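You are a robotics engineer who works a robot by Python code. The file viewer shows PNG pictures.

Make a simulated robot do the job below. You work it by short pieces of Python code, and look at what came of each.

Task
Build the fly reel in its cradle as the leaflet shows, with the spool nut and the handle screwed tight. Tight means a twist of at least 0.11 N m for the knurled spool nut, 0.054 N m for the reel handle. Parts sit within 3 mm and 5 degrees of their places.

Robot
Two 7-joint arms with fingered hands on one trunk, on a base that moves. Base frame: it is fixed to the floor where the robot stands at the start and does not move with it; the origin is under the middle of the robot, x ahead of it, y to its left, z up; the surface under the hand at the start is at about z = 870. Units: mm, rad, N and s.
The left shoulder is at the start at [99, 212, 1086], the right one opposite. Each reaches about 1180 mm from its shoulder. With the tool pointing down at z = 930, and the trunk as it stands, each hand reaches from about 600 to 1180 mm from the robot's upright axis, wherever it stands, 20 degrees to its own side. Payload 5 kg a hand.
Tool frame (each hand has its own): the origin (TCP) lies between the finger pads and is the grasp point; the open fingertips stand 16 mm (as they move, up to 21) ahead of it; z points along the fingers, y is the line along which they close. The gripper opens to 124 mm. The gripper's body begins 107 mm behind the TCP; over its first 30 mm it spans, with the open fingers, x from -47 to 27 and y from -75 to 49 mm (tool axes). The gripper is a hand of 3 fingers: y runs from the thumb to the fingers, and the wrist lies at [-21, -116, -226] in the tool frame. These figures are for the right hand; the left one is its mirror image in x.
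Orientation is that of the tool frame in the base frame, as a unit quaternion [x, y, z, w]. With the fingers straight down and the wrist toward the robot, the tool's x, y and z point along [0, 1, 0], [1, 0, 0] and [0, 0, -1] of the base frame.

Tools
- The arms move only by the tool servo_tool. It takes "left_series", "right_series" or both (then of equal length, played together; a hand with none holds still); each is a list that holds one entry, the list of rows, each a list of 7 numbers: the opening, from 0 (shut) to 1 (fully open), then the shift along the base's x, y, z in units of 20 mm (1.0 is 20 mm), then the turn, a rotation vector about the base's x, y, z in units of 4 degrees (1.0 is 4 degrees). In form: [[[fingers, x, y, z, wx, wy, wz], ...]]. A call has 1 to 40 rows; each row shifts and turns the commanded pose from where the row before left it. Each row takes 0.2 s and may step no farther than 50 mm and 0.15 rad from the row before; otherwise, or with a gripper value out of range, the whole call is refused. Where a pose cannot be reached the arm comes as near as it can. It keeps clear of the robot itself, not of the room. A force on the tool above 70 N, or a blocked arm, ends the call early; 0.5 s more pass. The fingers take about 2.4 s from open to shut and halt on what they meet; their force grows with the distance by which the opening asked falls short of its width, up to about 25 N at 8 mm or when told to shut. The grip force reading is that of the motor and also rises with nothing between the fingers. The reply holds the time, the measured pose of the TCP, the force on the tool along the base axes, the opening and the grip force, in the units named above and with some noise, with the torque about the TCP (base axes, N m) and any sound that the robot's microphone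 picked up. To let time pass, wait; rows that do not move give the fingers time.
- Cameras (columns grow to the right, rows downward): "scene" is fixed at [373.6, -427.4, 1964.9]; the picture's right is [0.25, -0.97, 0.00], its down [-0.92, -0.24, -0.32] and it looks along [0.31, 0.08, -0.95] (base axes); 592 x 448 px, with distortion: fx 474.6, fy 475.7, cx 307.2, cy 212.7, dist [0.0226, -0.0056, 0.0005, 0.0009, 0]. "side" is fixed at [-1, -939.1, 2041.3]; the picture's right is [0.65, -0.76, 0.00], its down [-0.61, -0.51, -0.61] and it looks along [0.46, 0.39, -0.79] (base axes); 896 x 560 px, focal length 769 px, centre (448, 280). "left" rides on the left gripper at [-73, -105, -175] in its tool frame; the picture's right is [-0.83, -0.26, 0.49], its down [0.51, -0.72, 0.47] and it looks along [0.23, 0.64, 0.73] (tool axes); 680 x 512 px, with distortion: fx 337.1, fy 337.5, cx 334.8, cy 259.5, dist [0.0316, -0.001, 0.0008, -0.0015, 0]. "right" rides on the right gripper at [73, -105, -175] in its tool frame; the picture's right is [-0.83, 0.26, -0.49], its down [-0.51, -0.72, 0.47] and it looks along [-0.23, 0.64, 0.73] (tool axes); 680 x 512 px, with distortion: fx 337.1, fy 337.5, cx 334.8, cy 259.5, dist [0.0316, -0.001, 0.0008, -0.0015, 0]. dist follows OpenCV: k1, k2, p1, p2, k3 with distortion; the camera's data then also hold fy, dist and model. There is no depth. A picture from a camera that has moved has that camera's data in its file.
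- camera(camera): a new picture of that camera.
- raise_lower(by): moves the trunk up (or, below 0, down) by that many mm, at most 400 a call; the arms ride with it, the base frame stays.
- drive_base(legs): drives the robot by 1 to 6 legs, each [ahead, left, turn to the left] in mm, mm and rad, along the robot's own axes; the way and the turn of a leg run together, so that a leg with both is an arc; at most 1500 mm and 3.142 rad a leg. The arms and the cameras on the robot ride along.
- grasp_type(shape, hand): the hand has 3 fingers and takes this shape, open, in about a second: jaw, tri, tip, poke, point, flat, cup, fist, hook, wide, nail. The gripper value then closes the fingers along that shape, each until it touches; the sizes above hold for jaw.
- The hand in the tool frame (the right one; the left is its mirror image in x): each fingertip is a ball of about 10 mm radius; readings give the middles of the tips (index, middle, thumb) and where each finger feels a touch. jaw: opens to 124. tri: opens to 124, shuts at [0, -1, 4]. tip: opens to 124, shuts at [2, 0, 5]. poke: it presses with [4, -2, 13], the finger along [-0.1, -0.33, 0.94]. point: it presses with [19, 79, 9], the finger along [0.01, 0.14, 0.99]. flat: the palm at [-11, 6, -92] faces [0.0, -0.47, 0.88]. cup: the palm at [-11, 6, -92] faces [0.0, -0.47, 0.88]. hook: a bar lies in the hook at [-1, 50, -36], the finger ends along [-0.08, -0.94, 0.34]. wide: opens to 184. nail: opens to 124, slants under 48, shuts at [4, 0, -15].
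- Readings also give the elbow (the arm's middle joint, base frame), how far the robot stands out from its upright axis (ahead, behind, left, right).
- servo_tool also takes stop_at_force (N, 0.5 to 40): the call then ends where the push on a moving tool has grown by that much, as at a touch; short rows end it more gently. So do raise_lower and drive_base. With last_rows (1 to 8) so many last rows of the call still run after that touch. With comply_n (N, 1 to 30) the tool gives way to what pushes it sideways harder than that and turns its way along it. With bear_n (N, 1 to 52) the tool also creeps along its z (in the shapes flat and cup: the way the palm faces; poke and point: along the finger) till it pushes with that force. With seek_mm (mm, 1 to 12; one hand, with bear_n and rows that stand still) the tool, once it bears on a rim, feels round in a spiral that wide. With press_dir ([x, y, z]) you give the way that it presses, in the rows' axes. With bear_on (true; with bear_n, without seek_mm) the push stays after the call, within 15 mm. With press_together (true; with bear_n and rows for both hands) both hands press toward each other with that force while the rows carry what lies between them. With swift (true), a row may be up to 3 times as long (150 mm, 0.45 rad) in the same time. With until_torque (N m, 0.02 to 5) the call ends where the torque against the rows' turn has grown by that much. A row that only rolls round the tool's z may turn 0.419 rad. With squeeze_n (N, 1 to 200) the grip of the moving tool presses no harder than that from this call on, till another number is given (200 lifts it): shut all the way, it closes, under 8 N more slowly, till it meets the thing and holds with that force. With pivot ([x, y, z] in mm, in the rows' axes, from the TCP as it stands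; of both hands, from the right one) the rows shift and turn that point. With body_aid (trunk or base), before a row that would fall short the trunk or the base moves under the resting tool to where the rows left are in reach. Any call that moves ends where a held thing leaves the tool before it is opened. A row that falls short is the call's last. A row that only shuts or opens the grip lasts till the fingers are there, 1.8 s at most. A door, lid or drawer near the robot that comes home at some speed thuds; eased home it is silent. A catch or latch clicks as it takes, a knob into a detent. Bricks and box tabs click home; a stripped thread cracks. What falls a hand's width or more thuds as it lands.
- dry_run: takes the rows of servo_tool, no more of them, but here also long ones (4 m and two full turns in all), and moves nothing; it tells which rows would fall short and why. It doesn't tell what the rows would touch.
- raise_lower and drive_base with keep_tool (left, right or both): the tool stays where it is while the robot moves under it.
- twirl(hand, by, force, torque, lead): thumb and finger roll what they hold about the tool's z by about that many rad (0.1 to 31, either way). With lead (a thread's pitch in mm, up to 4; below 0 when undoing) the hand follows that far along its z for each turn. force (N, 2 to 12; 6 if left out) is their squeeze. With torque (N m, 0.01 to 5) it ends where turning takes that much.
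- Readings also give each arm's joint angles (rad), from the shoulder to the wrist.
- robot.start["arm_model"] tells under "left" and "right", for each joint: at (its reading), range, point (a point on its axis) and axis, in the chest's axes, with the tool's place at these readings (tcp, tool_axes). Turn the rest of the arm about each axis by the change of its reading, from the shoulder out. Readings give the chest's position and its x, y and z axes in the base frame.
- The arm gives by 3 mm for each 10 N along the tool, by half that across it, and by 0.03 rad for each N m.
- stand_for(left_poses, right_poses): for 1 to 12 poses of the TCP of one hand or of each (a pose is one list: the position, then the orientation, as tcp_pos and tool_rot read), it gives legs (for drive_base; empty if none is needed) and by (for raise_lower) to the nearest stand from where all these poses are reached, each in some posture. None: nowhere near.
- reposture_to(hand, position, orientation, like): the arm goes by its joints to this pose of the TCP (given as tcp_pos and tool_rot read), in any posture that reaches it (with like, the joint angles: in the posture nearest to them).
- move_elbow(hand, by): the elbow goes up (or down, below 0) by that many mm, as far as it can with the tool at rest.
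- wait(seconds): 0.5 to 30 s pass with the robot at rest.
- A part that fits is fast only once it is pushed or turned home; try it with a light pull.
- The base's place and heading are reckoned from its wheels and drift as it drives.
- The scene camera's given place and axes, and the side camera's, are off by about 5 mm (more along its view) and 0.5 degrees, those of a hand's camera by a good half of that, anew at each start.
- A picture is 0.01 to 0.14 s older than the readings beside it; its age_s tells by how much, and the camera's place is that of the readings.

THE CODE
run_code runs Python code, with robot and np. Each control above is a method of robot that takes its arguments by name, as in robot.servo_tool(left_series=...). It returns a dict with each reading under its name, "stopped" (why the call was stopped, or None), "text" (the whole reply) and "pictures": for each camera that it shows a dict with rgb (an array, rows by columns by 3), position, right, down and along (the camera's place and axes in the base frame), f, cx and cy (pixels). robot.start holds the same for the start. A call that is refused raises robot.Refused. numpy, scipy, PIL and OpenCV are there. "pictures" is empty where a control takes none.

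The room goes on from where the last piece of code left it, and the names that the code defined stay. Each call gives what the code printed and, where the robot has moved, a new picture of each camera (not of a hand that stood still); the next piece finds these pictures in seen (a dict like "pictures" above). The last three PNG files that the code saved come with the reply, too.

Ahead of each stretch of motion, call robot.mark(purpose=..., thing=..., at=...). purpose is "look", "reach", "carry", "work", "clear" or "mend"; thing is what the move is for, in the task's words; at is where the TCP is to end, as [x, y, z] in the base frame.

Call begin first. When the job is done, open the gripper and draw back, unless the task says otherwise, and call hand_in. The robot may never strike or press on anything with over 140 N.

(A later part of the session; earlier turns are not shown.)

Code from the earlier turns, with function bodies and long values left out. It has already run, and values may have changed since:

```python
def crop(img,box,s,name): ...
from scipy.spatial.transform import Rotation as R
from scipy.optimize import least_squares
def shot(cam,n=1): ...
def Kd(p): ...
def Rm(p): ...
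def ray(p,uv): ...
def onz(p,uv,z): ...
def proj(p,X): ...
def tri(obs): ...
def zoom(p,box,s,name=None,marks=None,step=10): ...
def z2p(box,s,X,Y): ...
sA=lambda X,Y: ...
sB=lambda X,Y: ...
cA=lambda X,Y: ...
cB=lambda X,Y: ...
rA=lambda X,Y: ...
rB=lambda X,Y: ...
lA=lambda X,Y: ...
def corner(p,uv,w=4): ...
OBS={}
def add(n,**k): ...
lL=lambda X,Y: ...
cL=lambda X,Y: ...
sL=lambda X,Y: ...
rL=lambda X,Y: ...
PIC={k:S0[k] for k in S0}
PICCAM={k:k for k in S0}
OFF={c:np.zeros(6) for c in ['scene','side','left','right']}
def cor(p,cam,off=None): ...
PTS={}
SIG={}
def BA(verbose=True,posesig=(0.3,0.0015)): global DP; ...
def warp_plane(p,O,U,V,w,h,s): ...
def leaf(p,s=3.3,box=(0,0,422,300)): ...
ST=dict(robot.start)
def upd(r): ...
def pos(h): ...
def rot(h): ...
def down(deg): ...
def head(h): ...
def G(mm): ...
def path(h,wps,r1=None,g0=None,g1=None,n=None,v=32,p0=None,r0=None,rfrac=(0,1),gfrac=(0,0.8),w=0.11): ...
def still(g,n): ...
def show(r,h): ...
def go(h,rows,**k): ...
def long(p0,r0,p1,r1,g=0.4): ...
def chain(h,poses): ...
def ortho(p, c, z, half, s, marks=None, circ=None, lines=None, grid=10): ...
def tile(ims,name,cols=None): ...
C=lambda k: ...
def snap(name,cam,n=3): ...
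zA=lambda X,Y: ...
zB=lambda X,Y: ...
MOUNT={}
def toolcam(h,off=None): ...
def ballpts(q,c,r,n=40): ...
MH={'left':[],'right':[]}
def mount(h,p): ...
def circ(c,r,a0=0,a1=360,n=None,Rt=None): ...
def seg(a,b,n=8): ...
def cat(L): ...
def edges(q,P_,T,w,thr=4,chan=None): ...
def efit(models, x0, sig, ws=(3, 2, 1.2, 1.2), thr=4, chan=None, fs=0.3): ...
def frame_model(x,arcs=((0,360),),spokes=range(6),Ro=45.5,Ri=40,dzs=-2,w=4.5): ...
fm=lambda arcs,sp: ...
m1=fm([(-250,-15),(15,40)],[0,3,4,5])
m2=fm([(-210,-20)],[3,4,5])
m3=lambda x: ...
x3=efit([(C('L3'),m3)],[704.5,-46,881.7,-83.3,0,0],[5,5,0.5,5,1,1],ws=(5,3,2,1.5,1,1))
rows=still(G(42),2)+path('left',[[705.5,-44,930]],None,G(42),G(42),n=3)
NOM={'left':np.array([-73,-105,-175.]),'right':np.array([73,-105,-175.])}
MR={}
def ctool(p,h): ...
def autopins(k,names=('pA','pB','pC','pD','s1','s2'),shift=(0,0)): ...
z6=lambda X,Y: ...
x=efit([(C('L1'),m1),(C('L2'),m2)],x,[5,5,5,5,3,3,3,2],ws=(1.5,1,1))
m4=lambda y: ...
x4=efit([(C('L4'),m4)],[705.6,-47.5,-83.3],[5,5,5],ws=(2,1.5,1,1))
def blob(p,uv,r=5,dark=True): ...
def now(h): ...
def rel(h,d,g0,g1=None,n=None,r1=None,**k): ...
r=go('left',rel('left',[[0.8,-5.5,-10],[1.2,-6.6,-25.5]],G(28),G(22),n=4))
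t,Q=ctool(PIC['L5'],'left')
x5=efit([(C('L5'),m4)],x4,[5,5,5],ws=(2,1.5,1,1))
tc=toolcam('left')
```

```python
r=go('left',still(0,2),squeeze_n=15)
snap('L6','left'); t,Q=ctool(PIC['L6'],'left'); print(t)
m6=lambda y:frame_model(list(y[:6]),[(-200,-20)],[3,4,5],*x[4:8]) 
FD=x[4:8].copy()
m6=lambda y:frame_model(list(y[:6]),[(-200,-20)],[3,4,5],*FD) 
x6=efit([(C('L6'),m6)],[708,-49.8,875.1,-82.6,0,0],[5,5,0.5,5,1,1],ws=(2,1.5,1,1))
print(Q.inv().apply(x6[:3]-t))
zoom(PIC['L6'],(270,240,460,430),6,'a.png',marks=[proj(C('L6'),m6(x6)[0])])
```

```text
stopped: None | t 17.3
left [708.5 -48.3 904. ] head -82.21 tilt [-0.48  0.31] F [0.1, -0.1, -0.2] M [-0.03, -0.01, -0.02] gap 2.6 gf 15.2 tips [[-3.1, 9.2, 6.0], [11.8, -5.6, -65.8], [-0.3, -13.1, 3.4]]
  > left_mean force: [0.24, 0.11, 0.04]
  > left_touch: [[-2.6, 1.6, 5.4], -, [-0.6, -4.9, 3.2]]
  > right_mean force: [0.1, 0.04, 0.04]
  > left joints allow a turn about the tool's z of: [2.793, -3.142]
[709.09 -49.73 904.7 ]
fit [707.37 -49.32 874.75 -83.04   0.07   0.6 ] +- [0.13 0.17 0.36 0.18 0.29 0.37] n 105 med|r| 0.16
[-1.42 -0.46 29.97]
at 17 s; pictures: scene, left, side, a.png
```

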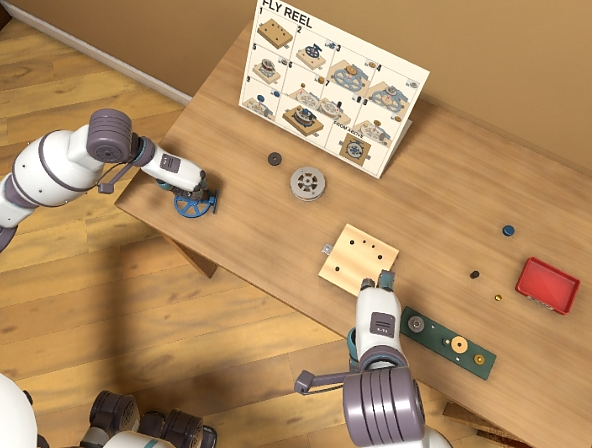

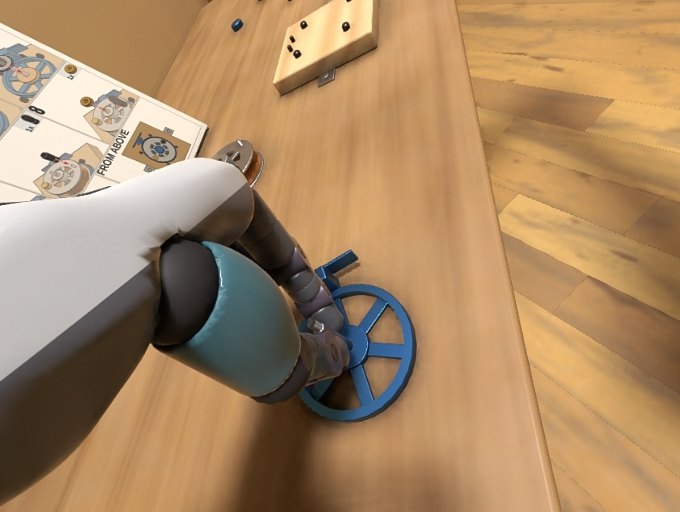

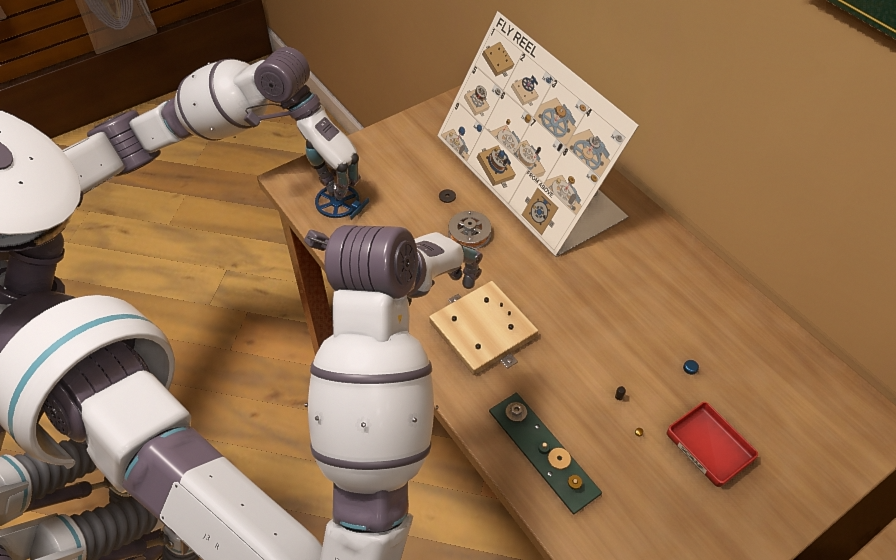

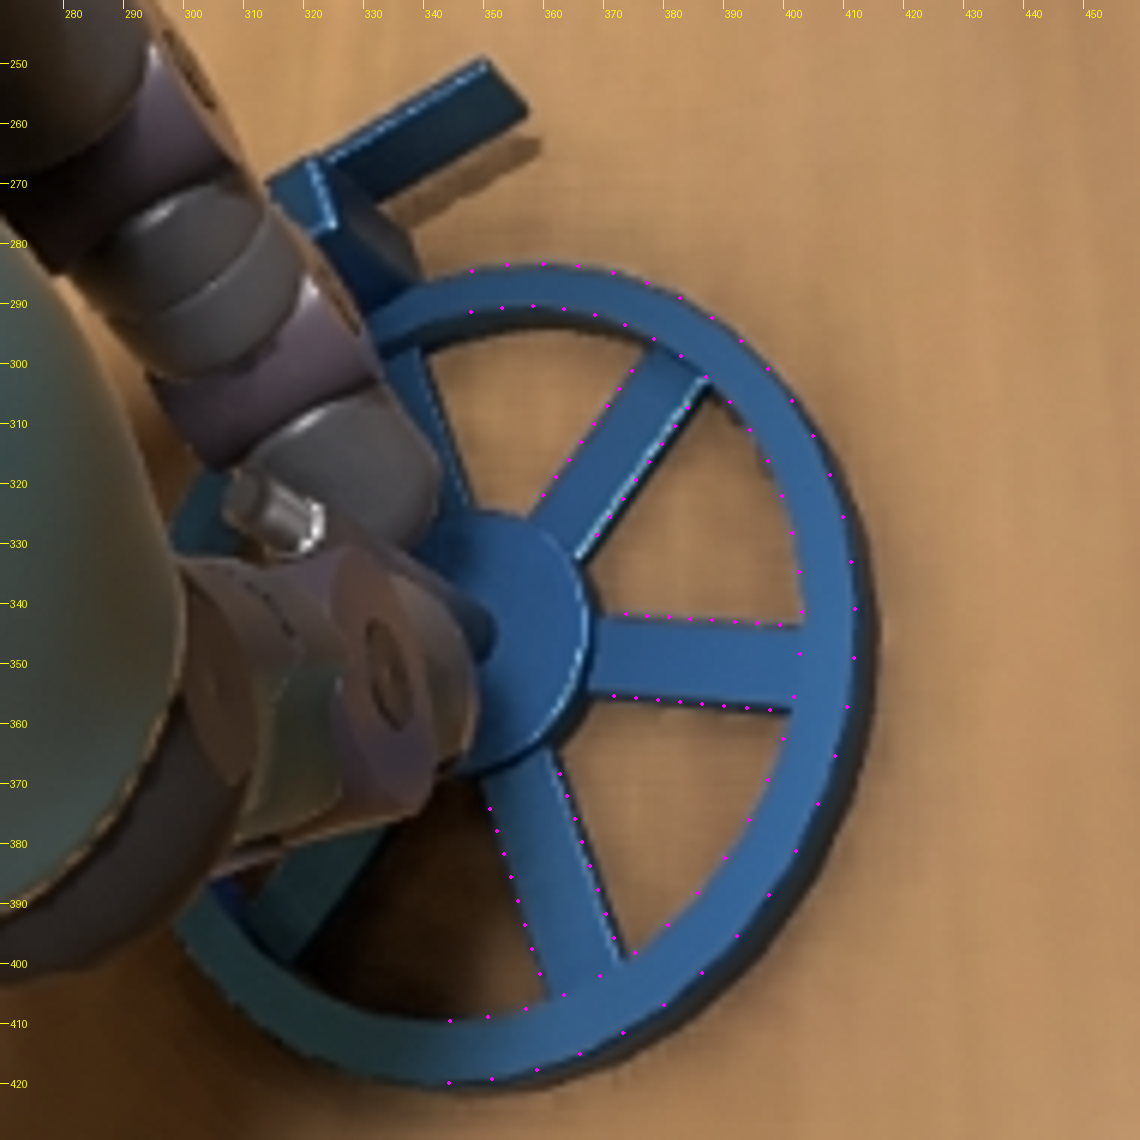

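```python
def tpath(h,wps,r1=None,g0=0,g1=None,**k):
    t,Q=now(h); return path(h,wps,r1,g0,g1,p0=t,r0=Q,**k)
def go2(L,Rr,**k):
    r=upd(robot.servo_tool(left_series=[L],right_series=[Rr],**k)); show(r,['left','right']); return r
N=22
L=tpath('left',[[709,-52,935],[700,-120,975],[662,-400,980],[647.7,-479.1,955]],down(-14.6),0,0,n=N,rfrac=(0.07,0.9))
Rr=tpath('right',[[500,-660,1080],[524,-738,965]],down(-35),1.0,G(52),n=13)+still(G(52),N-13)
d=robot.dry_run(left_series=[L],right_series=[Rr]); print(d['text'])
if 'every row' in d['text']:
    robot.mark(purpose='carry',thing='reel frame',at=[647.7,-479.1,928])
    r=upd(robot.grasp_type(shape='nail',hand='right')); show(r,'right')
    r=go2(L,Rr)
    snap('L7','left');snap('R1','right'); print(ctool(PIC['L7'],'left')[0],ctool(PIC['R1'],'right')[0])
    zoom(PIC['L7'],(240,200,500,470),4.5,'a.png');zoom(PIC['R1'],(200,230,460,500),4.5,'b.png')
```

```text
every row is in reach
left fingertips at the last pose, as now bent (base frame): [[654.0, -485.0, 950.0], [645.0, -466.0, 1021.0], [634.0, -475.0, 952.0]]
right fingertips at the last pose, as now bent (base frame): [[588.0, -773.0, 960.0], [574.0, -794.0, 958.0], [465.0, -698.0, 961.0]]
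stopped: None | t 18.2
right [ 479.8 -500.5 1141. ] head -0.08 tilt [-0.16  0.  ] F [0.0, 0.0, -0.3] M [0.04, 0.0, 0.02] gap 116.5 gf 0.0 tips [[-0.2, 71.6, 4.1], [-13.1, -4.0, -56.0], [-1.0, -71.4, 2.2]]
  > left_touch: [[-2.3, 1.4, 5.0], -, [-1.0, -5.2, 2.4]]
stopped: None | t 23.3
left [ 645.3 -478.4  956.9] head -14.63 tilt [0.5 0.1] F [-0.8, -0.2, -0.2] M [0.0, -0.02, 0.03] gap 2.6 gf 15.0 tips [[-3.1, 9.2, 6.0], [12.4, -2.7, -71.8], [-1.4, -13.0, 3.1]]
right [ 523.3 -739.8  962.8] head -35.08 tilt [ 0.46 -0.15] F [0.5, 0.9, 0.8] M [-0.03, -0.02, -0.01] gap 52.0 gf 0.0 tips [[2.5, 35.5, -11.7], [-13.2, -3.8, -56.8], [2.1, -37.4, -13.4]]
  > left_touch: [[-2.8, 3.0, 4.8], -, [-1.8, -5.2, 4.4]]
  > left joints allow a turn about the tool's z of: [1.92, -0.175]
  > right joints allow a turn about the tool's z of: [1.047, -3.316]
[ 647.34 -478.13  955.74] [ 523.7  -738.57  963.97]
at 23 s; pictures: scene, right, left, side, a.png, b.png
```

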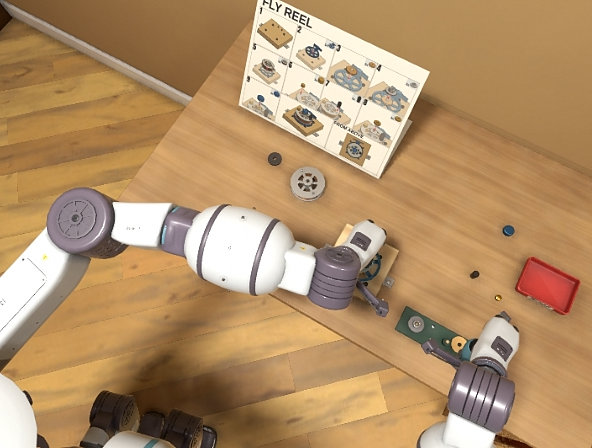

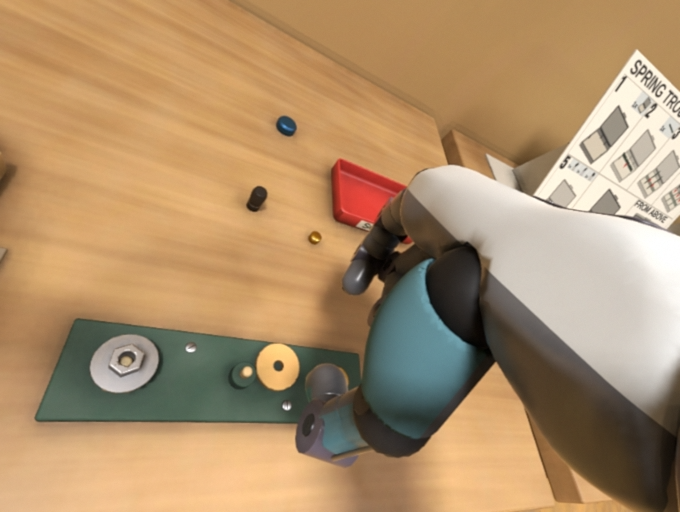

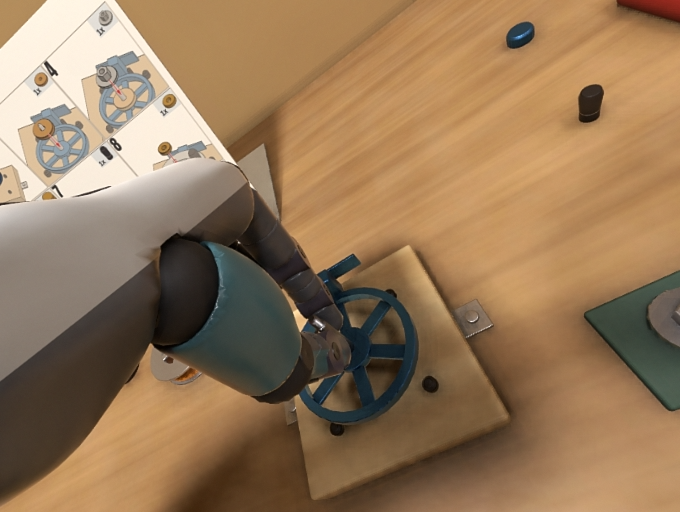

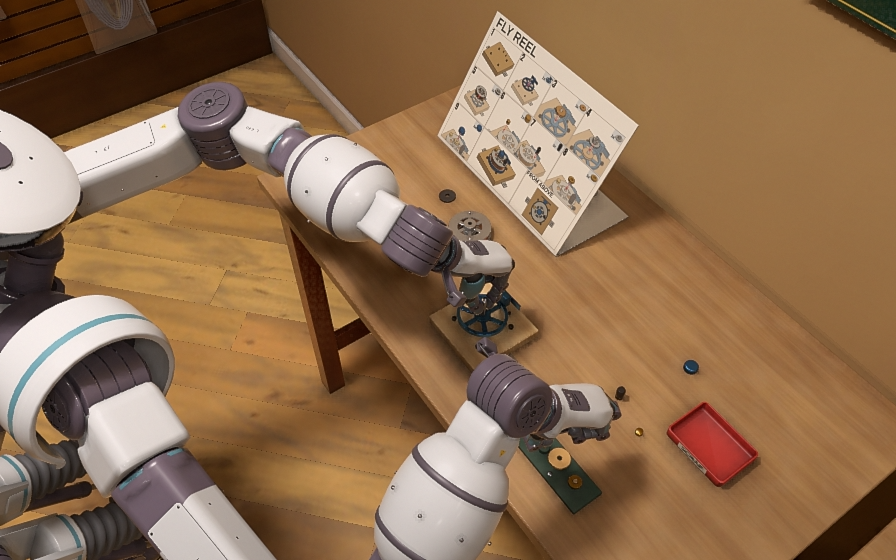

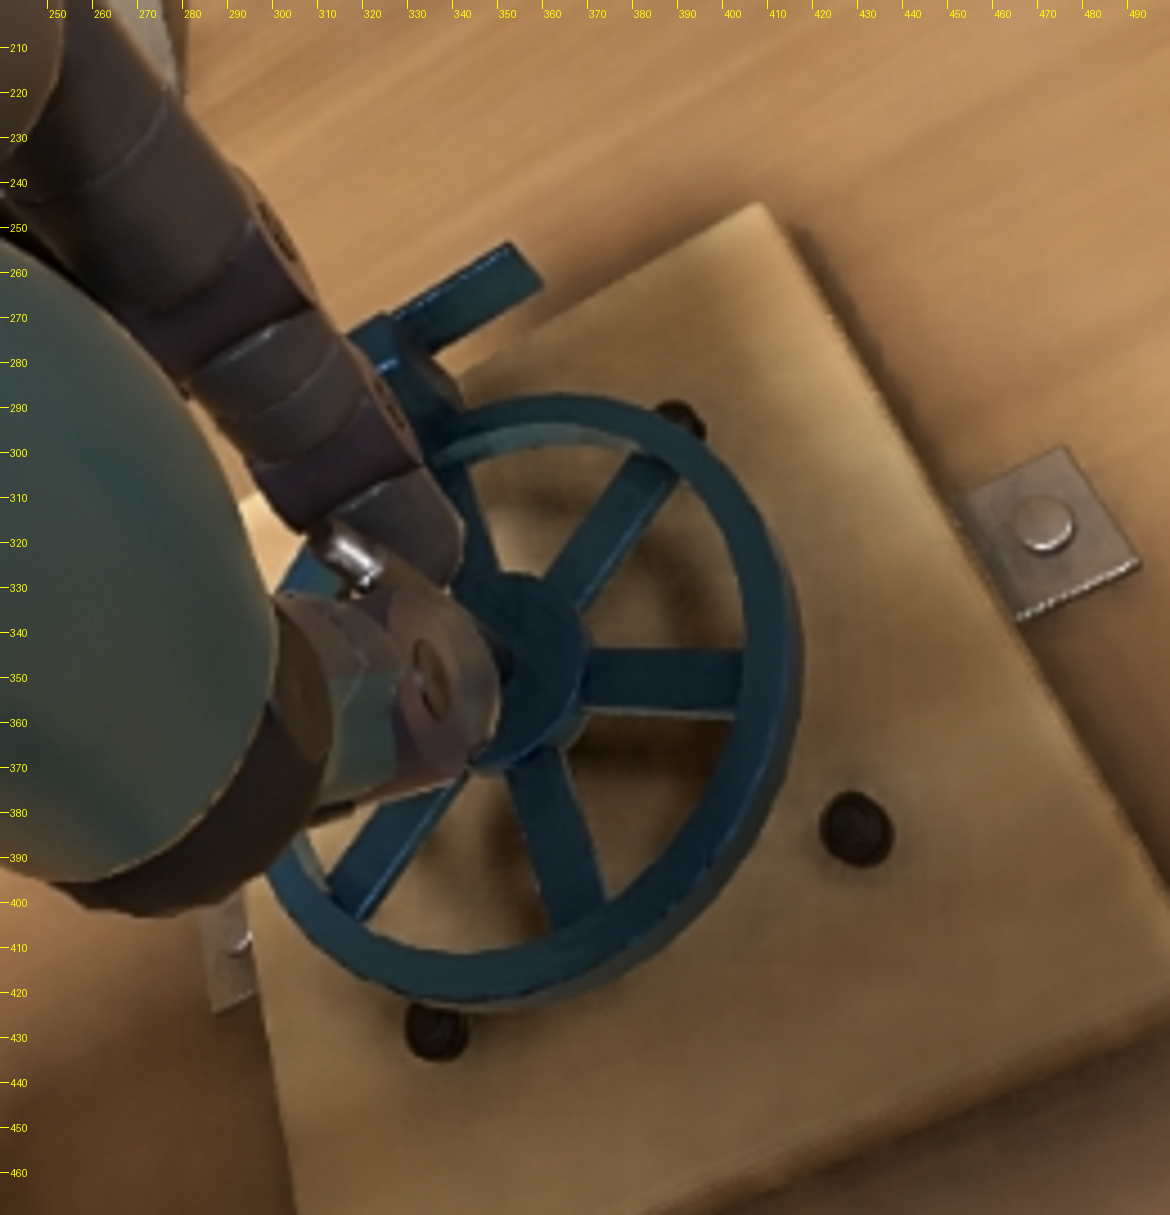

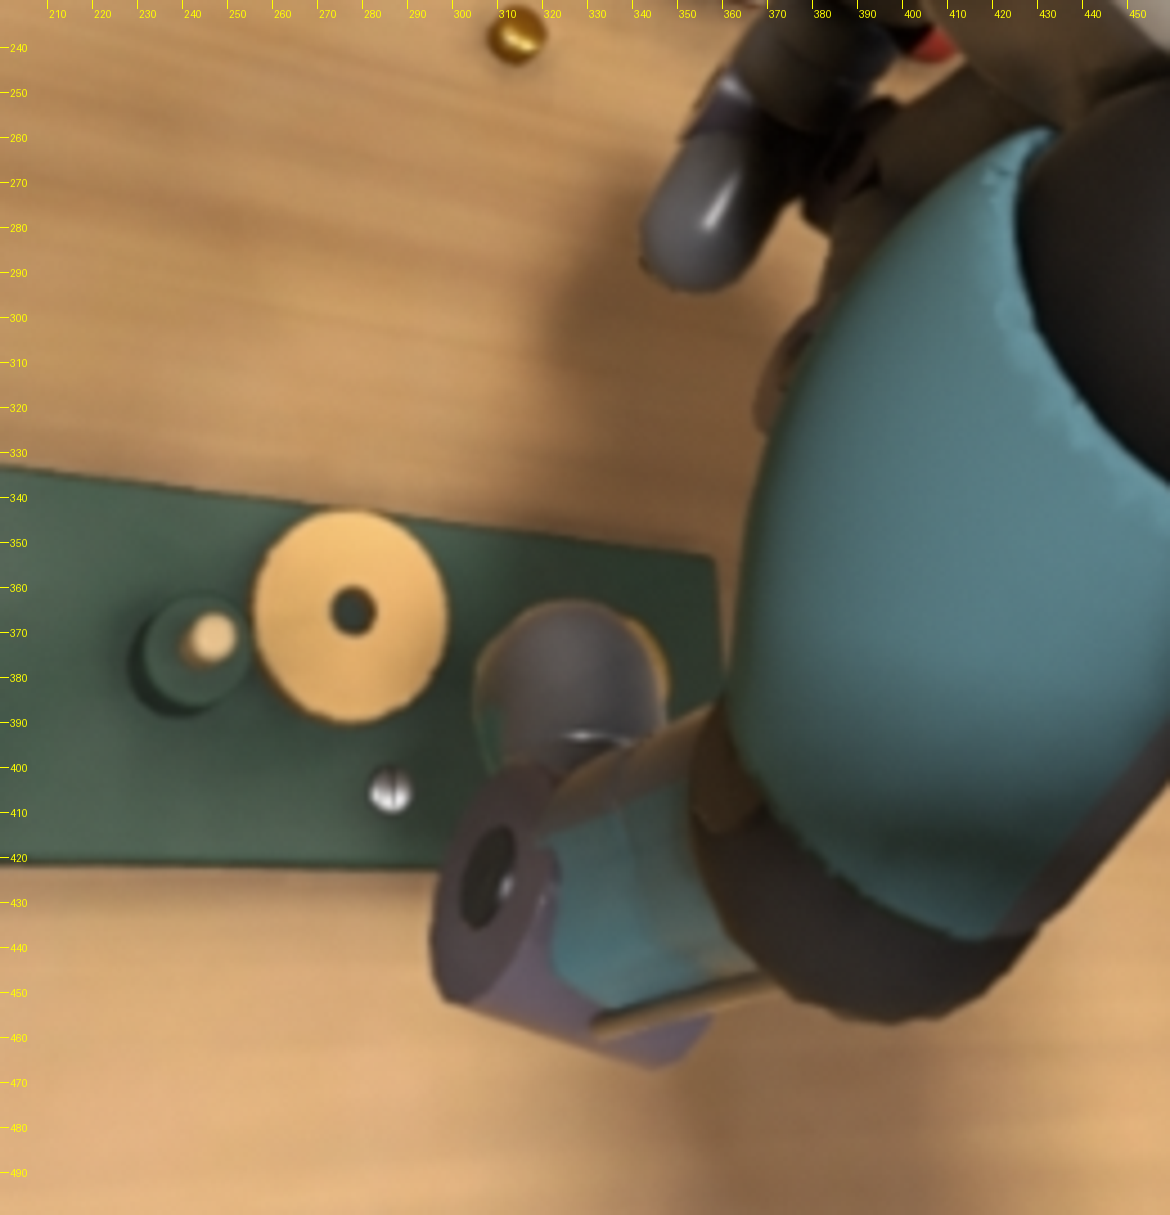

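```python
zl=lambda X,Y:z2p((240,200),4.5,X,Y); zr=lambda X,Y:z2p((200,230),4.5,X,Y)
# redo pin blobs with the better detector
for n in ['pA','pB','pC','pD','s1','s2']:
    new=[]
    for k,uv in OBS[n]:
        q=C(k); d=np.linalg.norm(PTS[n]-q['position']); rad=int(np.ceil((6.5 if n[0]=='p' else 5)*q['f']/d))
        new.append((k,blob(PIC[k],proj(q,PTS[n])[0],rad)))
    OBS[n]=new
add('pD',L7=blob(PIC['L7'],zl(857,829),10)); add('pC',L7=zl(437,1029))
add('cBR',L7=zl(761,200)); add('cFR',L7=(510.5,418.5)); add('cFL',L7=(311,501))
SIG.update(cFR=0.7,cFL=0.7,cBR=0.6,cBL=0.6)
add('cap',L7=blob(PIC['L7'],(520,34),18),R1=blob(PIC['R1'],(286,125),12))
add('wt',R1=zr(518,36)); add('tan',R1=zr(353,611)); add('peg2',R1=zr(214,636))
add('gBL',R1=(75.5,319),L7=(679,270)); OBS['gBL']=OBS['gBL'][:-1]; add('gBR',R1=zr(715,555))
add('gFL',R1=(35.5,419.5),side=sB(53,361),right=rB(67,360))
add('scr1',R1=(191,347.7),side=sB(343,459),scene=cB(302,817)); add('scr2',R1=zr(390,788),side=sB(419,743),scene=cB(475,1043),right=rB(573,741))
SIG.update(scr1=0.6,scr2=0.6,gBL=0.6,gBR=0.6,gFL=0.6,gFR=0.6)
add('tabR',L7=zl(1045,522),side=sA(1150,1049),right=rA(746,1230)); SIG['tabR']=0.6
BA(verbose=['pA','pB','pC','pD','s1','s2','cBL','tan','peg2','gBL','gBR','gFL','gFR','scr1','scr2','cap','wt','clutch','nutpeg'],posesig=(0.7,0.0015))
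print({k:(v[:3].round(2),np.degrees(v[3:]).round(2)) for k,v in DP.items()})
t,Q=ctool(PIC['L7'],'left')
m7=lambda y:frame_model(list(y[:6]),[(-235,-15)],[2,3,4,5],*FD) 
for init in ([644.5,-479,925.8,-15,0,3],):
    x7=efit([(C('L7'),m7)],init,[5,5,2,5,5,5],ws=(3,2,1.5,1,1),thr=2)
print(Q.inv().apply(x7[:3]-t))
g=PIC['L7']['rgb'].astype(float); g=(np.clip(g/150,0,1)**0.7*255).astype(np.uint8)
zoom(g,(280,240,450,445),6,'a.png',marks=[proj(C('L7'),m7(x7)[0])])
```

```text
side rms 0.2 []
scene rms 0.25 [('spin', array([-0.4, -1.5]))]
right rms 0.21 []
L1 rms 0.22 []
L2 rms 0.19 []
L4 rms 0.04 []
L7 rms 0.19 []
left rms 0.11 []
R1 rms 0.12 []
scene [ 1.35 -2.65 -9.14] [ 0.33 -0.07  0.13] +- [2.57 3.03 2.56] [0.15 0.13 0.09]
side [-1.16 -1.22  4.43] [0.21 0.33 0.3 ] +- [2.7  2.7  2.94] [0.11 0.11 0.1 ]
left [ 5.41 -0.37  3.07] [0.09 0.29 0.03] +- [1.46 1.33 1.87] [0.11 0.11 0.09]
right [ 1.56 -2.1   1.34] [-0.01  0.12 -0.11] +- [1.42 1.44 1.91] [0.12 0.13 0.11]
pA [ 691.67 -453.52  894.87] [0.85 0.91 2.46]
pB [ 672.62 -524.1   895.01] [0.93 0.98 2.49]
pC [ 621.03 -434.36  894.75] [0.85 0.89 2.44]
pD [ 602.02 -504.86  894.9 ] [0.91 0.93 2.47]
s1 [ 700.16 -481.58  895.52] [0.88 0.95 2.48]
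s2 [ 694.03 -504.23  895.51] [0.9  0.97 2.49]
cBL [ 736.08 -431.59  891.26] [1.02 1.04 2.49]
tan [ 525.23 -733.61  883.76] [1.13 1.25 2.59]
nutpeg [ 503.87 -777.    895.69] [1.2  1.33 2.58]
peg2 [ 523.33 -704.23  896.47] [1.11 1.19 2.67]
clutch [ 543.87 -632.02  899.95] [1.28 1.18 3.04]
gFR [ 466.64 -802.7   875.21] [1.32 1.52 2.82]
gBR [ 523.29 -817.76  877.53] [1.27 1.5  2.64]
gBL [ 579.9  -606.65  877.45] [1.13 1.04 2.66]
cap [ 819.08 -811.66  875.18] [1.6  1.53 2.78]
wt [ 652.06 -807.2   875.06] [1.39 1.55 2.8 ]
gFL [ 523.82 -591.38  874.52] [1.13 1.05 2.93]
scr1 [ 549.75 -672.5   879.77] [1.28 1.2  3.42]
scr2 [ 496.01 -736.46  878.14] [1.19 1.36 2.79]
{'left': (array([-0.31,  0.16,  0.26]), array([-0.01, -0.05,  0.01])), 'right': (array([-0.  ,  0.16,  0.52]), array([-0.01,  0.01, -0.03])), 'L1': (array([ 0.16, -0.56,  0.3 ]), array([ 0.  ,  0.  , -0.04])), 'L2': (array([-0.26,  0.32, -0.43]), array([0.01, 0.  , 0.01])), 'L4': (array([0.34, 0.09, 0.05]), array([-0.02,  0.04,  0.02])), 'L7': (array([ 0.42, -0.08, -0.1 ]), array([ 0.03,  0.04, -0.  ])), 'R1': (array([ 0.14, -0.35, -0.47]), array([0.01, 0.01, 0.02]))}
fit [ 643.73 -480.57  926.57  -13.59    1.48    4.7 ] +- [0.18 0.07 0.31 0.17 0.25 0.23] n 131 med|r| 0.21
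[-3.36 -3.09 29.13]
at 23 s; pictures: a.png
```

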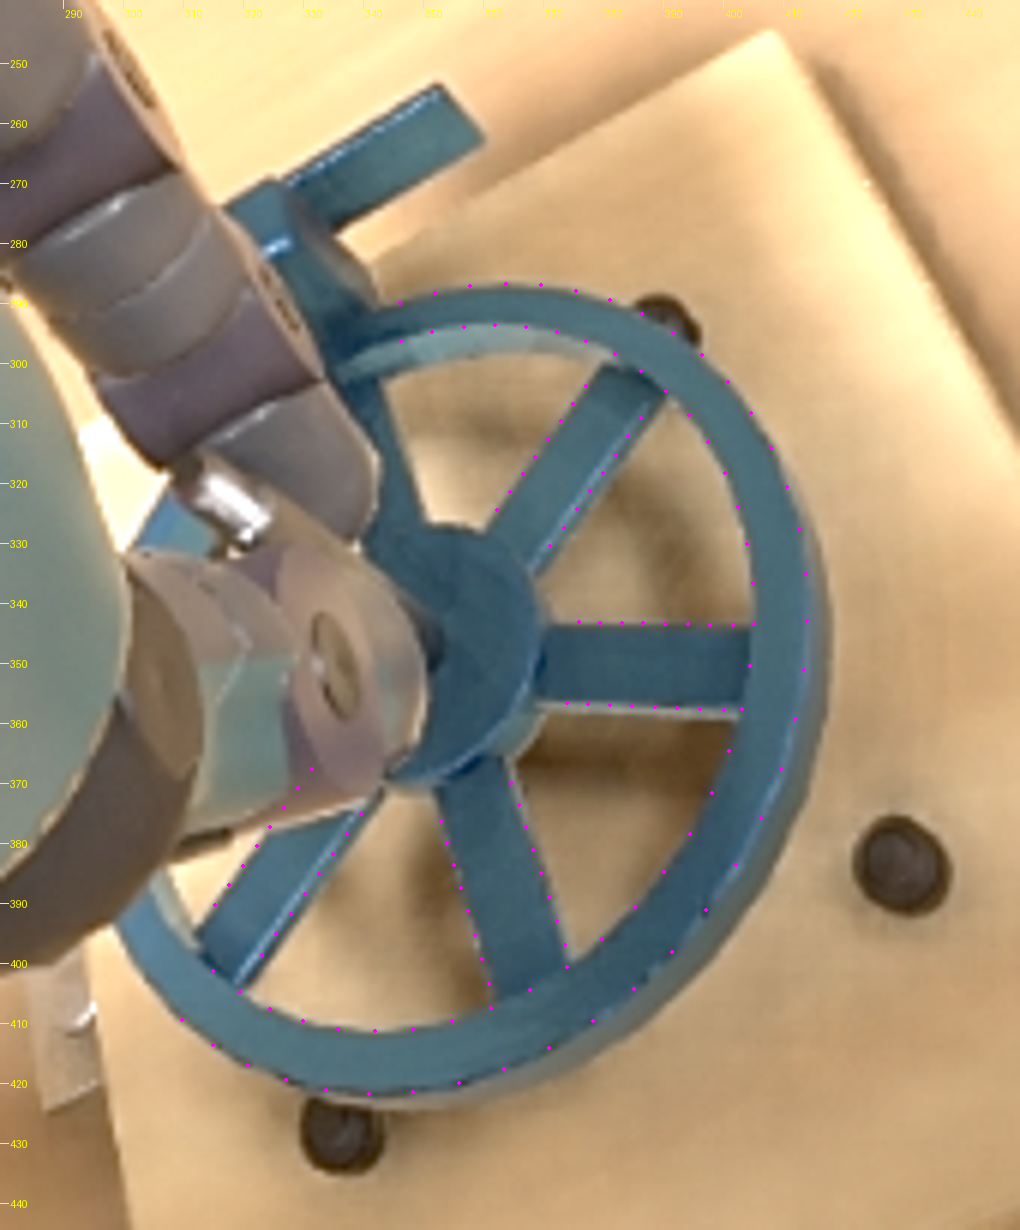

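```python
CC=np.array([646.83,-479.2]); CH=-15.2
def fpose(y): return np.array(y[:3]),R.from_euler('xy',y[4:6],degrees=True)*R.from_euler('z',y[3],degrees=True)
def carry_to(h,c,Rf,c1,Rf1):
    t,Q=now(h); D=Rf1*Rf.inv()
    return np.array(c1)+D.apply(t-c),D*Q
c,Rf=fpose(x7)
t1,Q1=carry_to('left',c,Rf,[*CC,911],R.from_euler('z',CH,degrees=True))
r=go('left',tpath('left',[t1],Q1,0,0,n=5))
snap('L8','left'); t,Q=ctool(PIC['L8'],'left'); print(t,t1)
x8=efit([(C('L8'),m7)],[*(CC+(t-t1)[:2]),911+(t-t1)[2],CH,0,0],[5,5,2,5,5,5],ws=(2,1.5,1,1),thr=2)
print(Q.inv().apply(x8[:3]-t))
def bright(p,m=150,gm=0.7): return (np.clip(p['rgb'].astype(float)/m,0,1)**gm*255).astype(np.uint8)
zoom(bright(PIC['L8']),(280,240,450,445),6,'a.png',marks=[proj(C('L8'),m7(x8)[0])]+[proj(C('L8'),PTS[n]) for n in ['pA','pB','pC','pD','s1','s2']])
```

```text
stopped: None | t 24.6
left [ 647.9 -477.5  939.1] head -16.35 tilt [ 5.1  -1.47] F [-0.2, 0.4, -1.3] M [0.0, 0.01, 0.01] gap 2.6 gf 14.9 tips [[-3.1, 9.2, 6.0], [12.4, -2.7, -71.8], [-1.4, -13.0, 3.1]]
  > left_touch: [[-2.9, 2.7, 4.9], -, [-2.0, -5.5, 3.9]]
  > left joints allow a turn about the tool's z of: [1.92, -0.175]
[ 650.48 -477.39  939.91] [ 648.12 -476.04  940.29]
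fit [ 649.03 -479.95  911.07  -15.57    0.13   -0.35] +- [0.16 0.06 0.24 0.17 0.28 0.25] n 134 med|r| 0.27
[-2.84 -3.32 28.66]
at 25 s; pictures: scene, left, side, a.png
```

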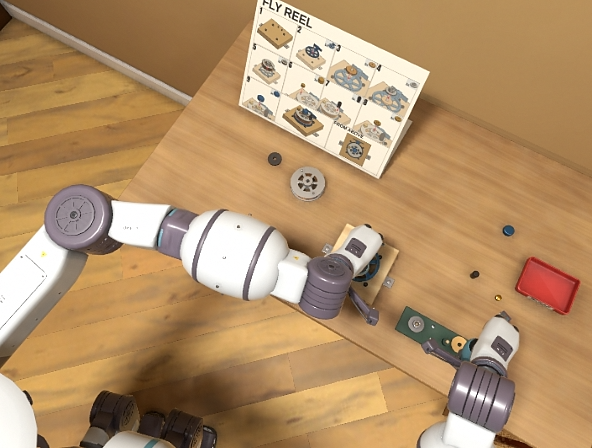

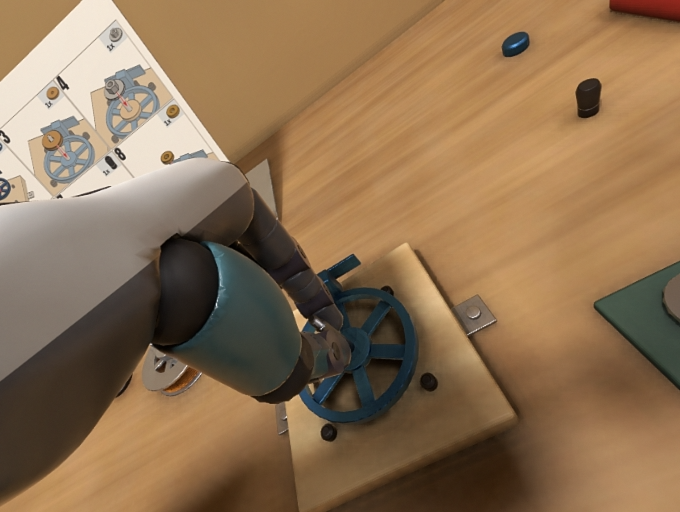

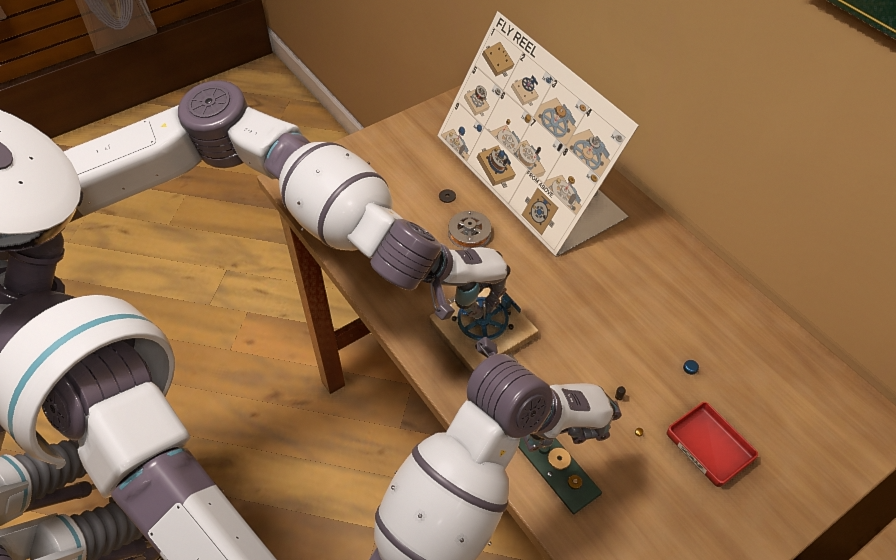

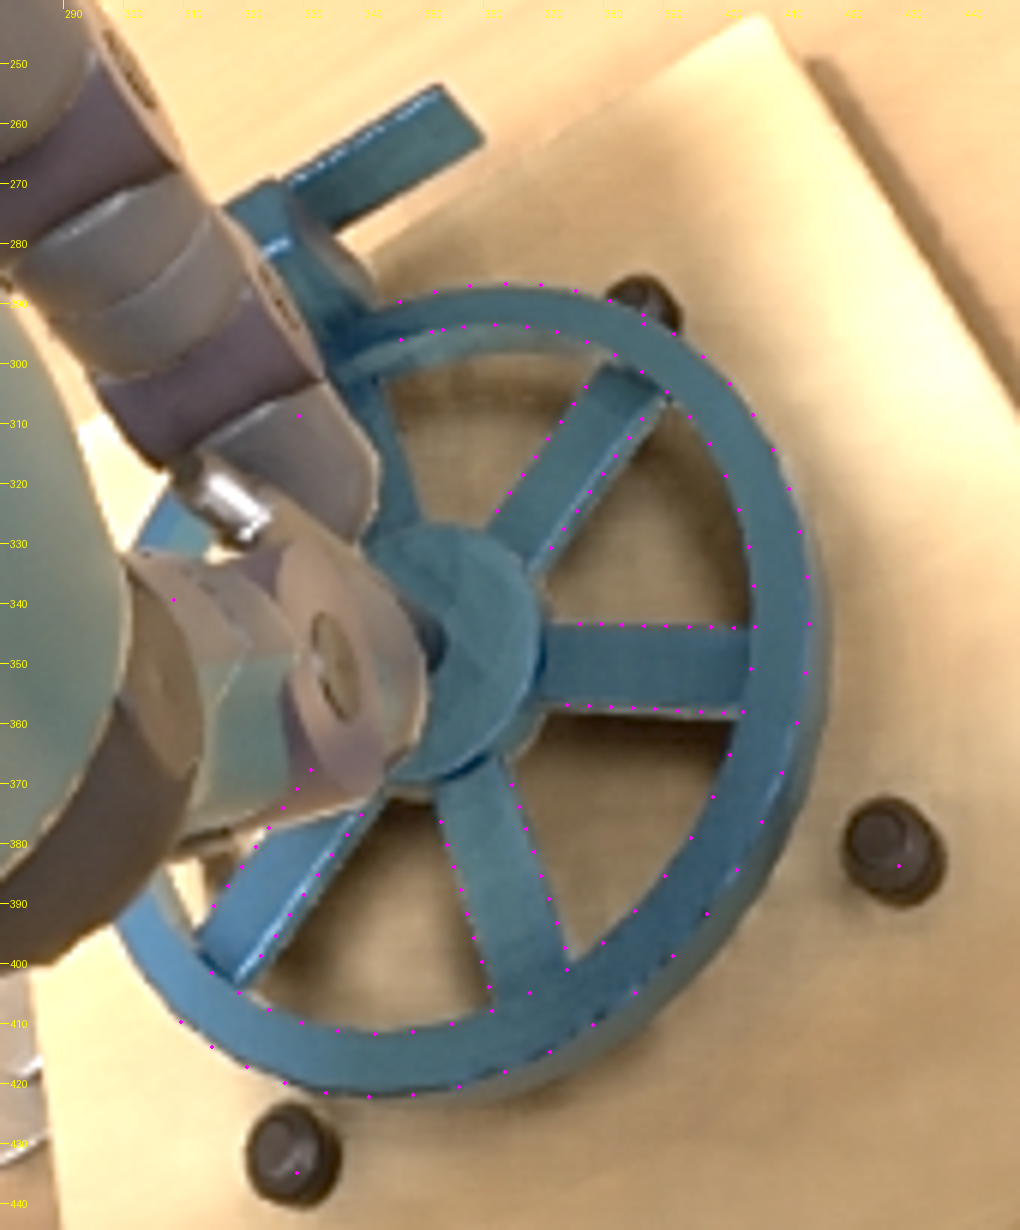

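```python
def pnp(k,obs,sig=(1.0,0.002),px=0.3):
    cam=PICCAM[k]; X=np.array([PTS[n] if isinstance(n,str) else n for n,_ in obs]);U=np.array([u for _,u in obs])
    f=lambda d:np.r_[((proj(cor(PIC[k],cam,OFF[cam]+d),X)-U)/px).ravel(),d[:3]/sig[0],d[3:]/sig[1]]
    s=least_squares(f,np.zeros(6),loss='soft_l1',f_scale=2); DP[k]=s.x
    print(k,'dp',s.x[:3],np.degrees(s.x[3:]),'res',(f(s.x)[:-6]*px).round(1))
L8=PIC['L8']; z8=lambda X,Y:z2p((280,240),6,X,Y)
o=[('pD',blob(L8,z8(893,852),10)),('pC',blob(L8,z8(294,1156),10)),('cBR',z8(762,11)),('cap',blob(L8,(516,43),18))]
pnp('L8',o)
x8=efit([(C('L8'),m7)],x8+[-1.5,0.3,0,0,0,0],[5,5,2,5,5,5],ws=(2,1.5,1,1),thr=2)
tile([zoom(bright(L8),(280,240,450,445),5,marks=[proj(C('L8'),m7(x8)[0])]+[proj(C('L8'),PTS[n]) for n in ['pA','pB','pC','pD','s1','s2']]),
 zoom(bright(shot('side',4)),(430,270,540,370),8)],'a.png')
```

```text
L8 dp [-0.12 -0.46 -3.19] [-0.3  -0.08  0.02] res [ 0.3 -1.2 -0.7  0.7  0.2  0.  -0.   0.1]
fit [ 646.31 -479.22  913.22  -15.39    0.23   -0.  ] +- [0.17 0.07 0.25 0.16 0.28 0.26] n 132 med|r| 0.25
at 25 s; pictures: a.png
```

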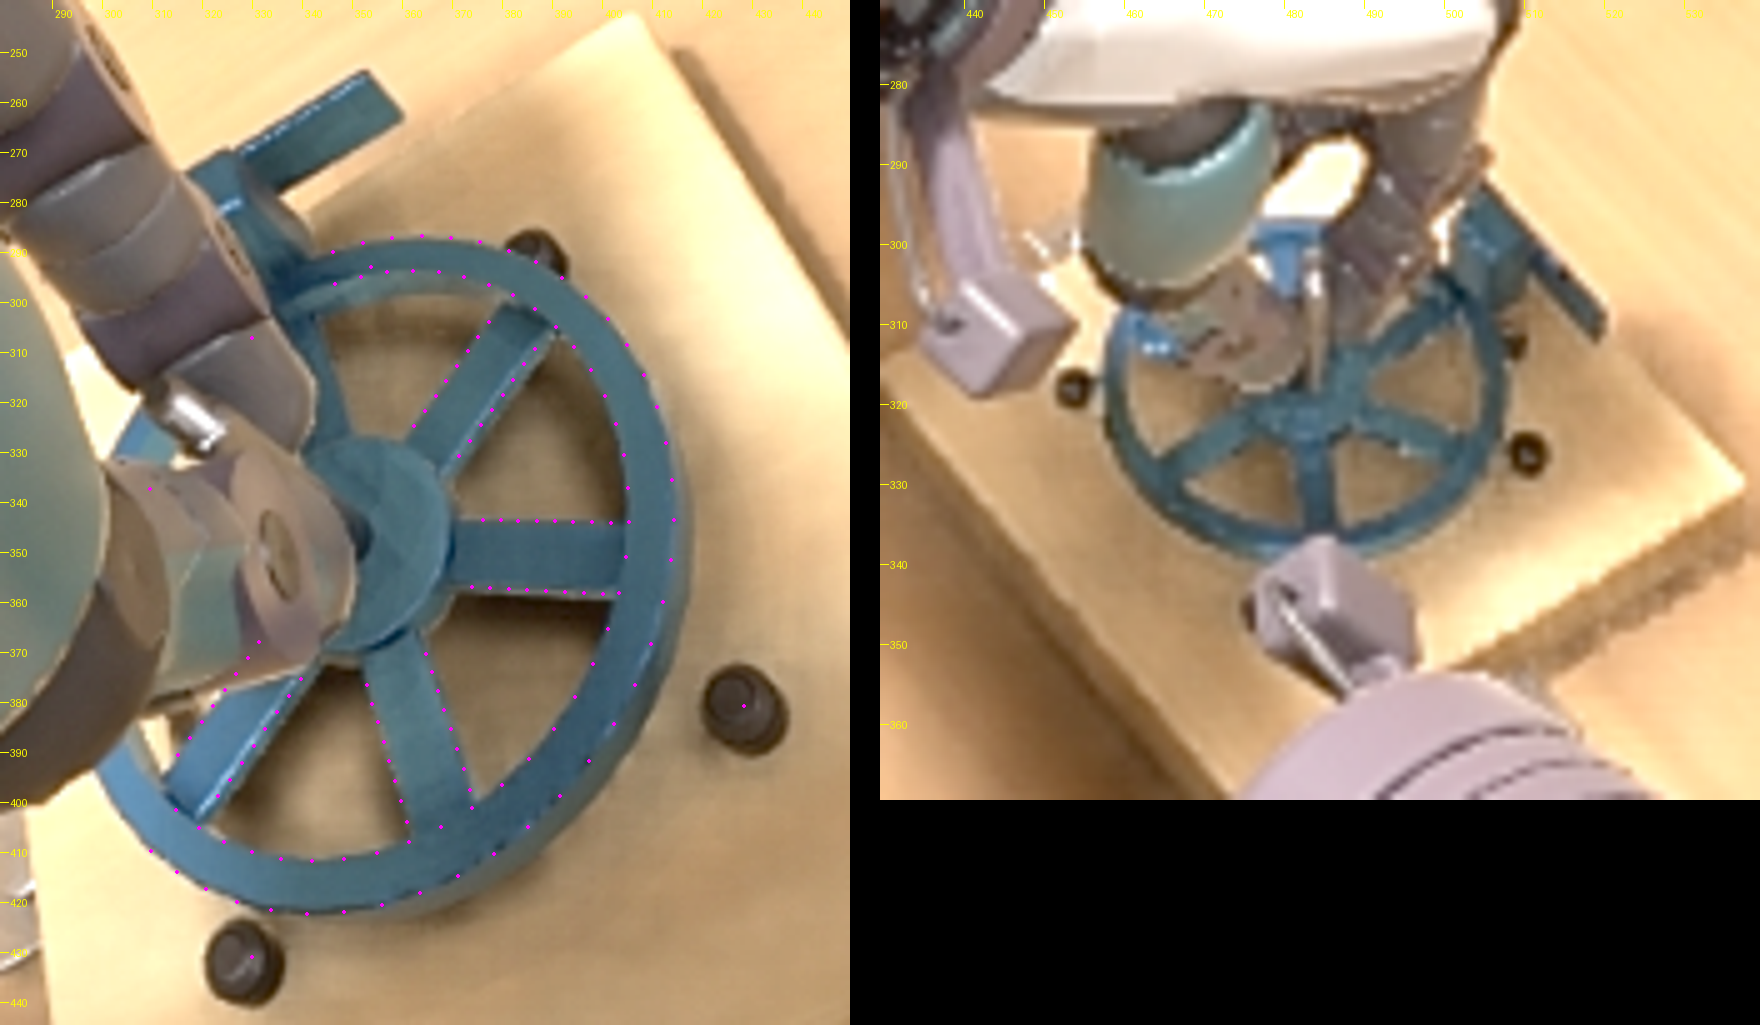

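```python
print(o)
o=[('pD',z8(893,852)),('pC',z8(294,1156)),('pB',z8(644,314)),('cBR',z8(762,11)),('cap',o[3][1]),('tabR',(474.5,313.3))]
pnp('L8',o[:5])
print(proj(C('L8'),PTS['tabR']))
x8=efit([(C('L8'),m7)],x8,[5,5,2,5,5,5],ws=(2,1.5,1,1),thr=2)
```

```text
[('pD', array([428.02, 381.91])), ('pC', array([330.5, 430.2])), ('cBR', array([406.5 , 241.33])), ('cap', array([515.16,  44.15]))]
L8 dp [ 0.18  0.85 -1.11] [-0.06 -0.01 -0.06] res [ 0.1 -0.   0.2  0.2 -0.4  0.1  0.  -0.2  0.1  0. ]
[[473.38 311.99]]
fit [ 647.51 -479.39  911.2   -15.48    0.13   -0.31] +- [0.16 0.07 0.24 0.17 0.28 0.25] n 134 med|r| 0.27
at 25 s; pictures: none, as the robot has not moved
```

```python
rows=[[0,-0.5/20,0.15/20,-3/20,0,0,0.2/4]]+[[0,0,0,-2.5/20,0,0,0] for i in range(5)]
r=go('left',rows,stop_at_force=3)
snap('L9','left'); t,Q=ctool(PIC['L9'],'left'); print(t)
zoom(bright(PIC['L9']),(270,220,460,450),6,'a.png')
```

```text
stopped: stopped in row 6 (left hand): the force on the tool changed by as much as was asked; the commanded pose now lies on the row's line, as far along as the tool got | t 26.4
left [ 648.3 -476.   929. ] head -16.35 tilt [ 5.01 -1.54] F [2.2, 0.1, 0.6] M [-0.01, 0.04, 0.01] gap 2.6 gf 15.0 tips [[-3.1, 9.2, 6.0], [12.4, -2.7, -71.8], [-1.4, -13.0, 3.1]]
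  > left_touch: [[-2.5, 2.7, 5.4], -, [-2.2, -4.9, 4.4]]
  > left joints allow a turn about the tool's z of: [1.92, -0.175]
  > stopped in row 6 (left hand): the force on the tool changed by as much as was asked; the commanded pose now lies on the row's line, as far along as the tool got
[ 650.75 -477.76  928.42]
at 26 s; pictures: scene, left, side, a.png
```

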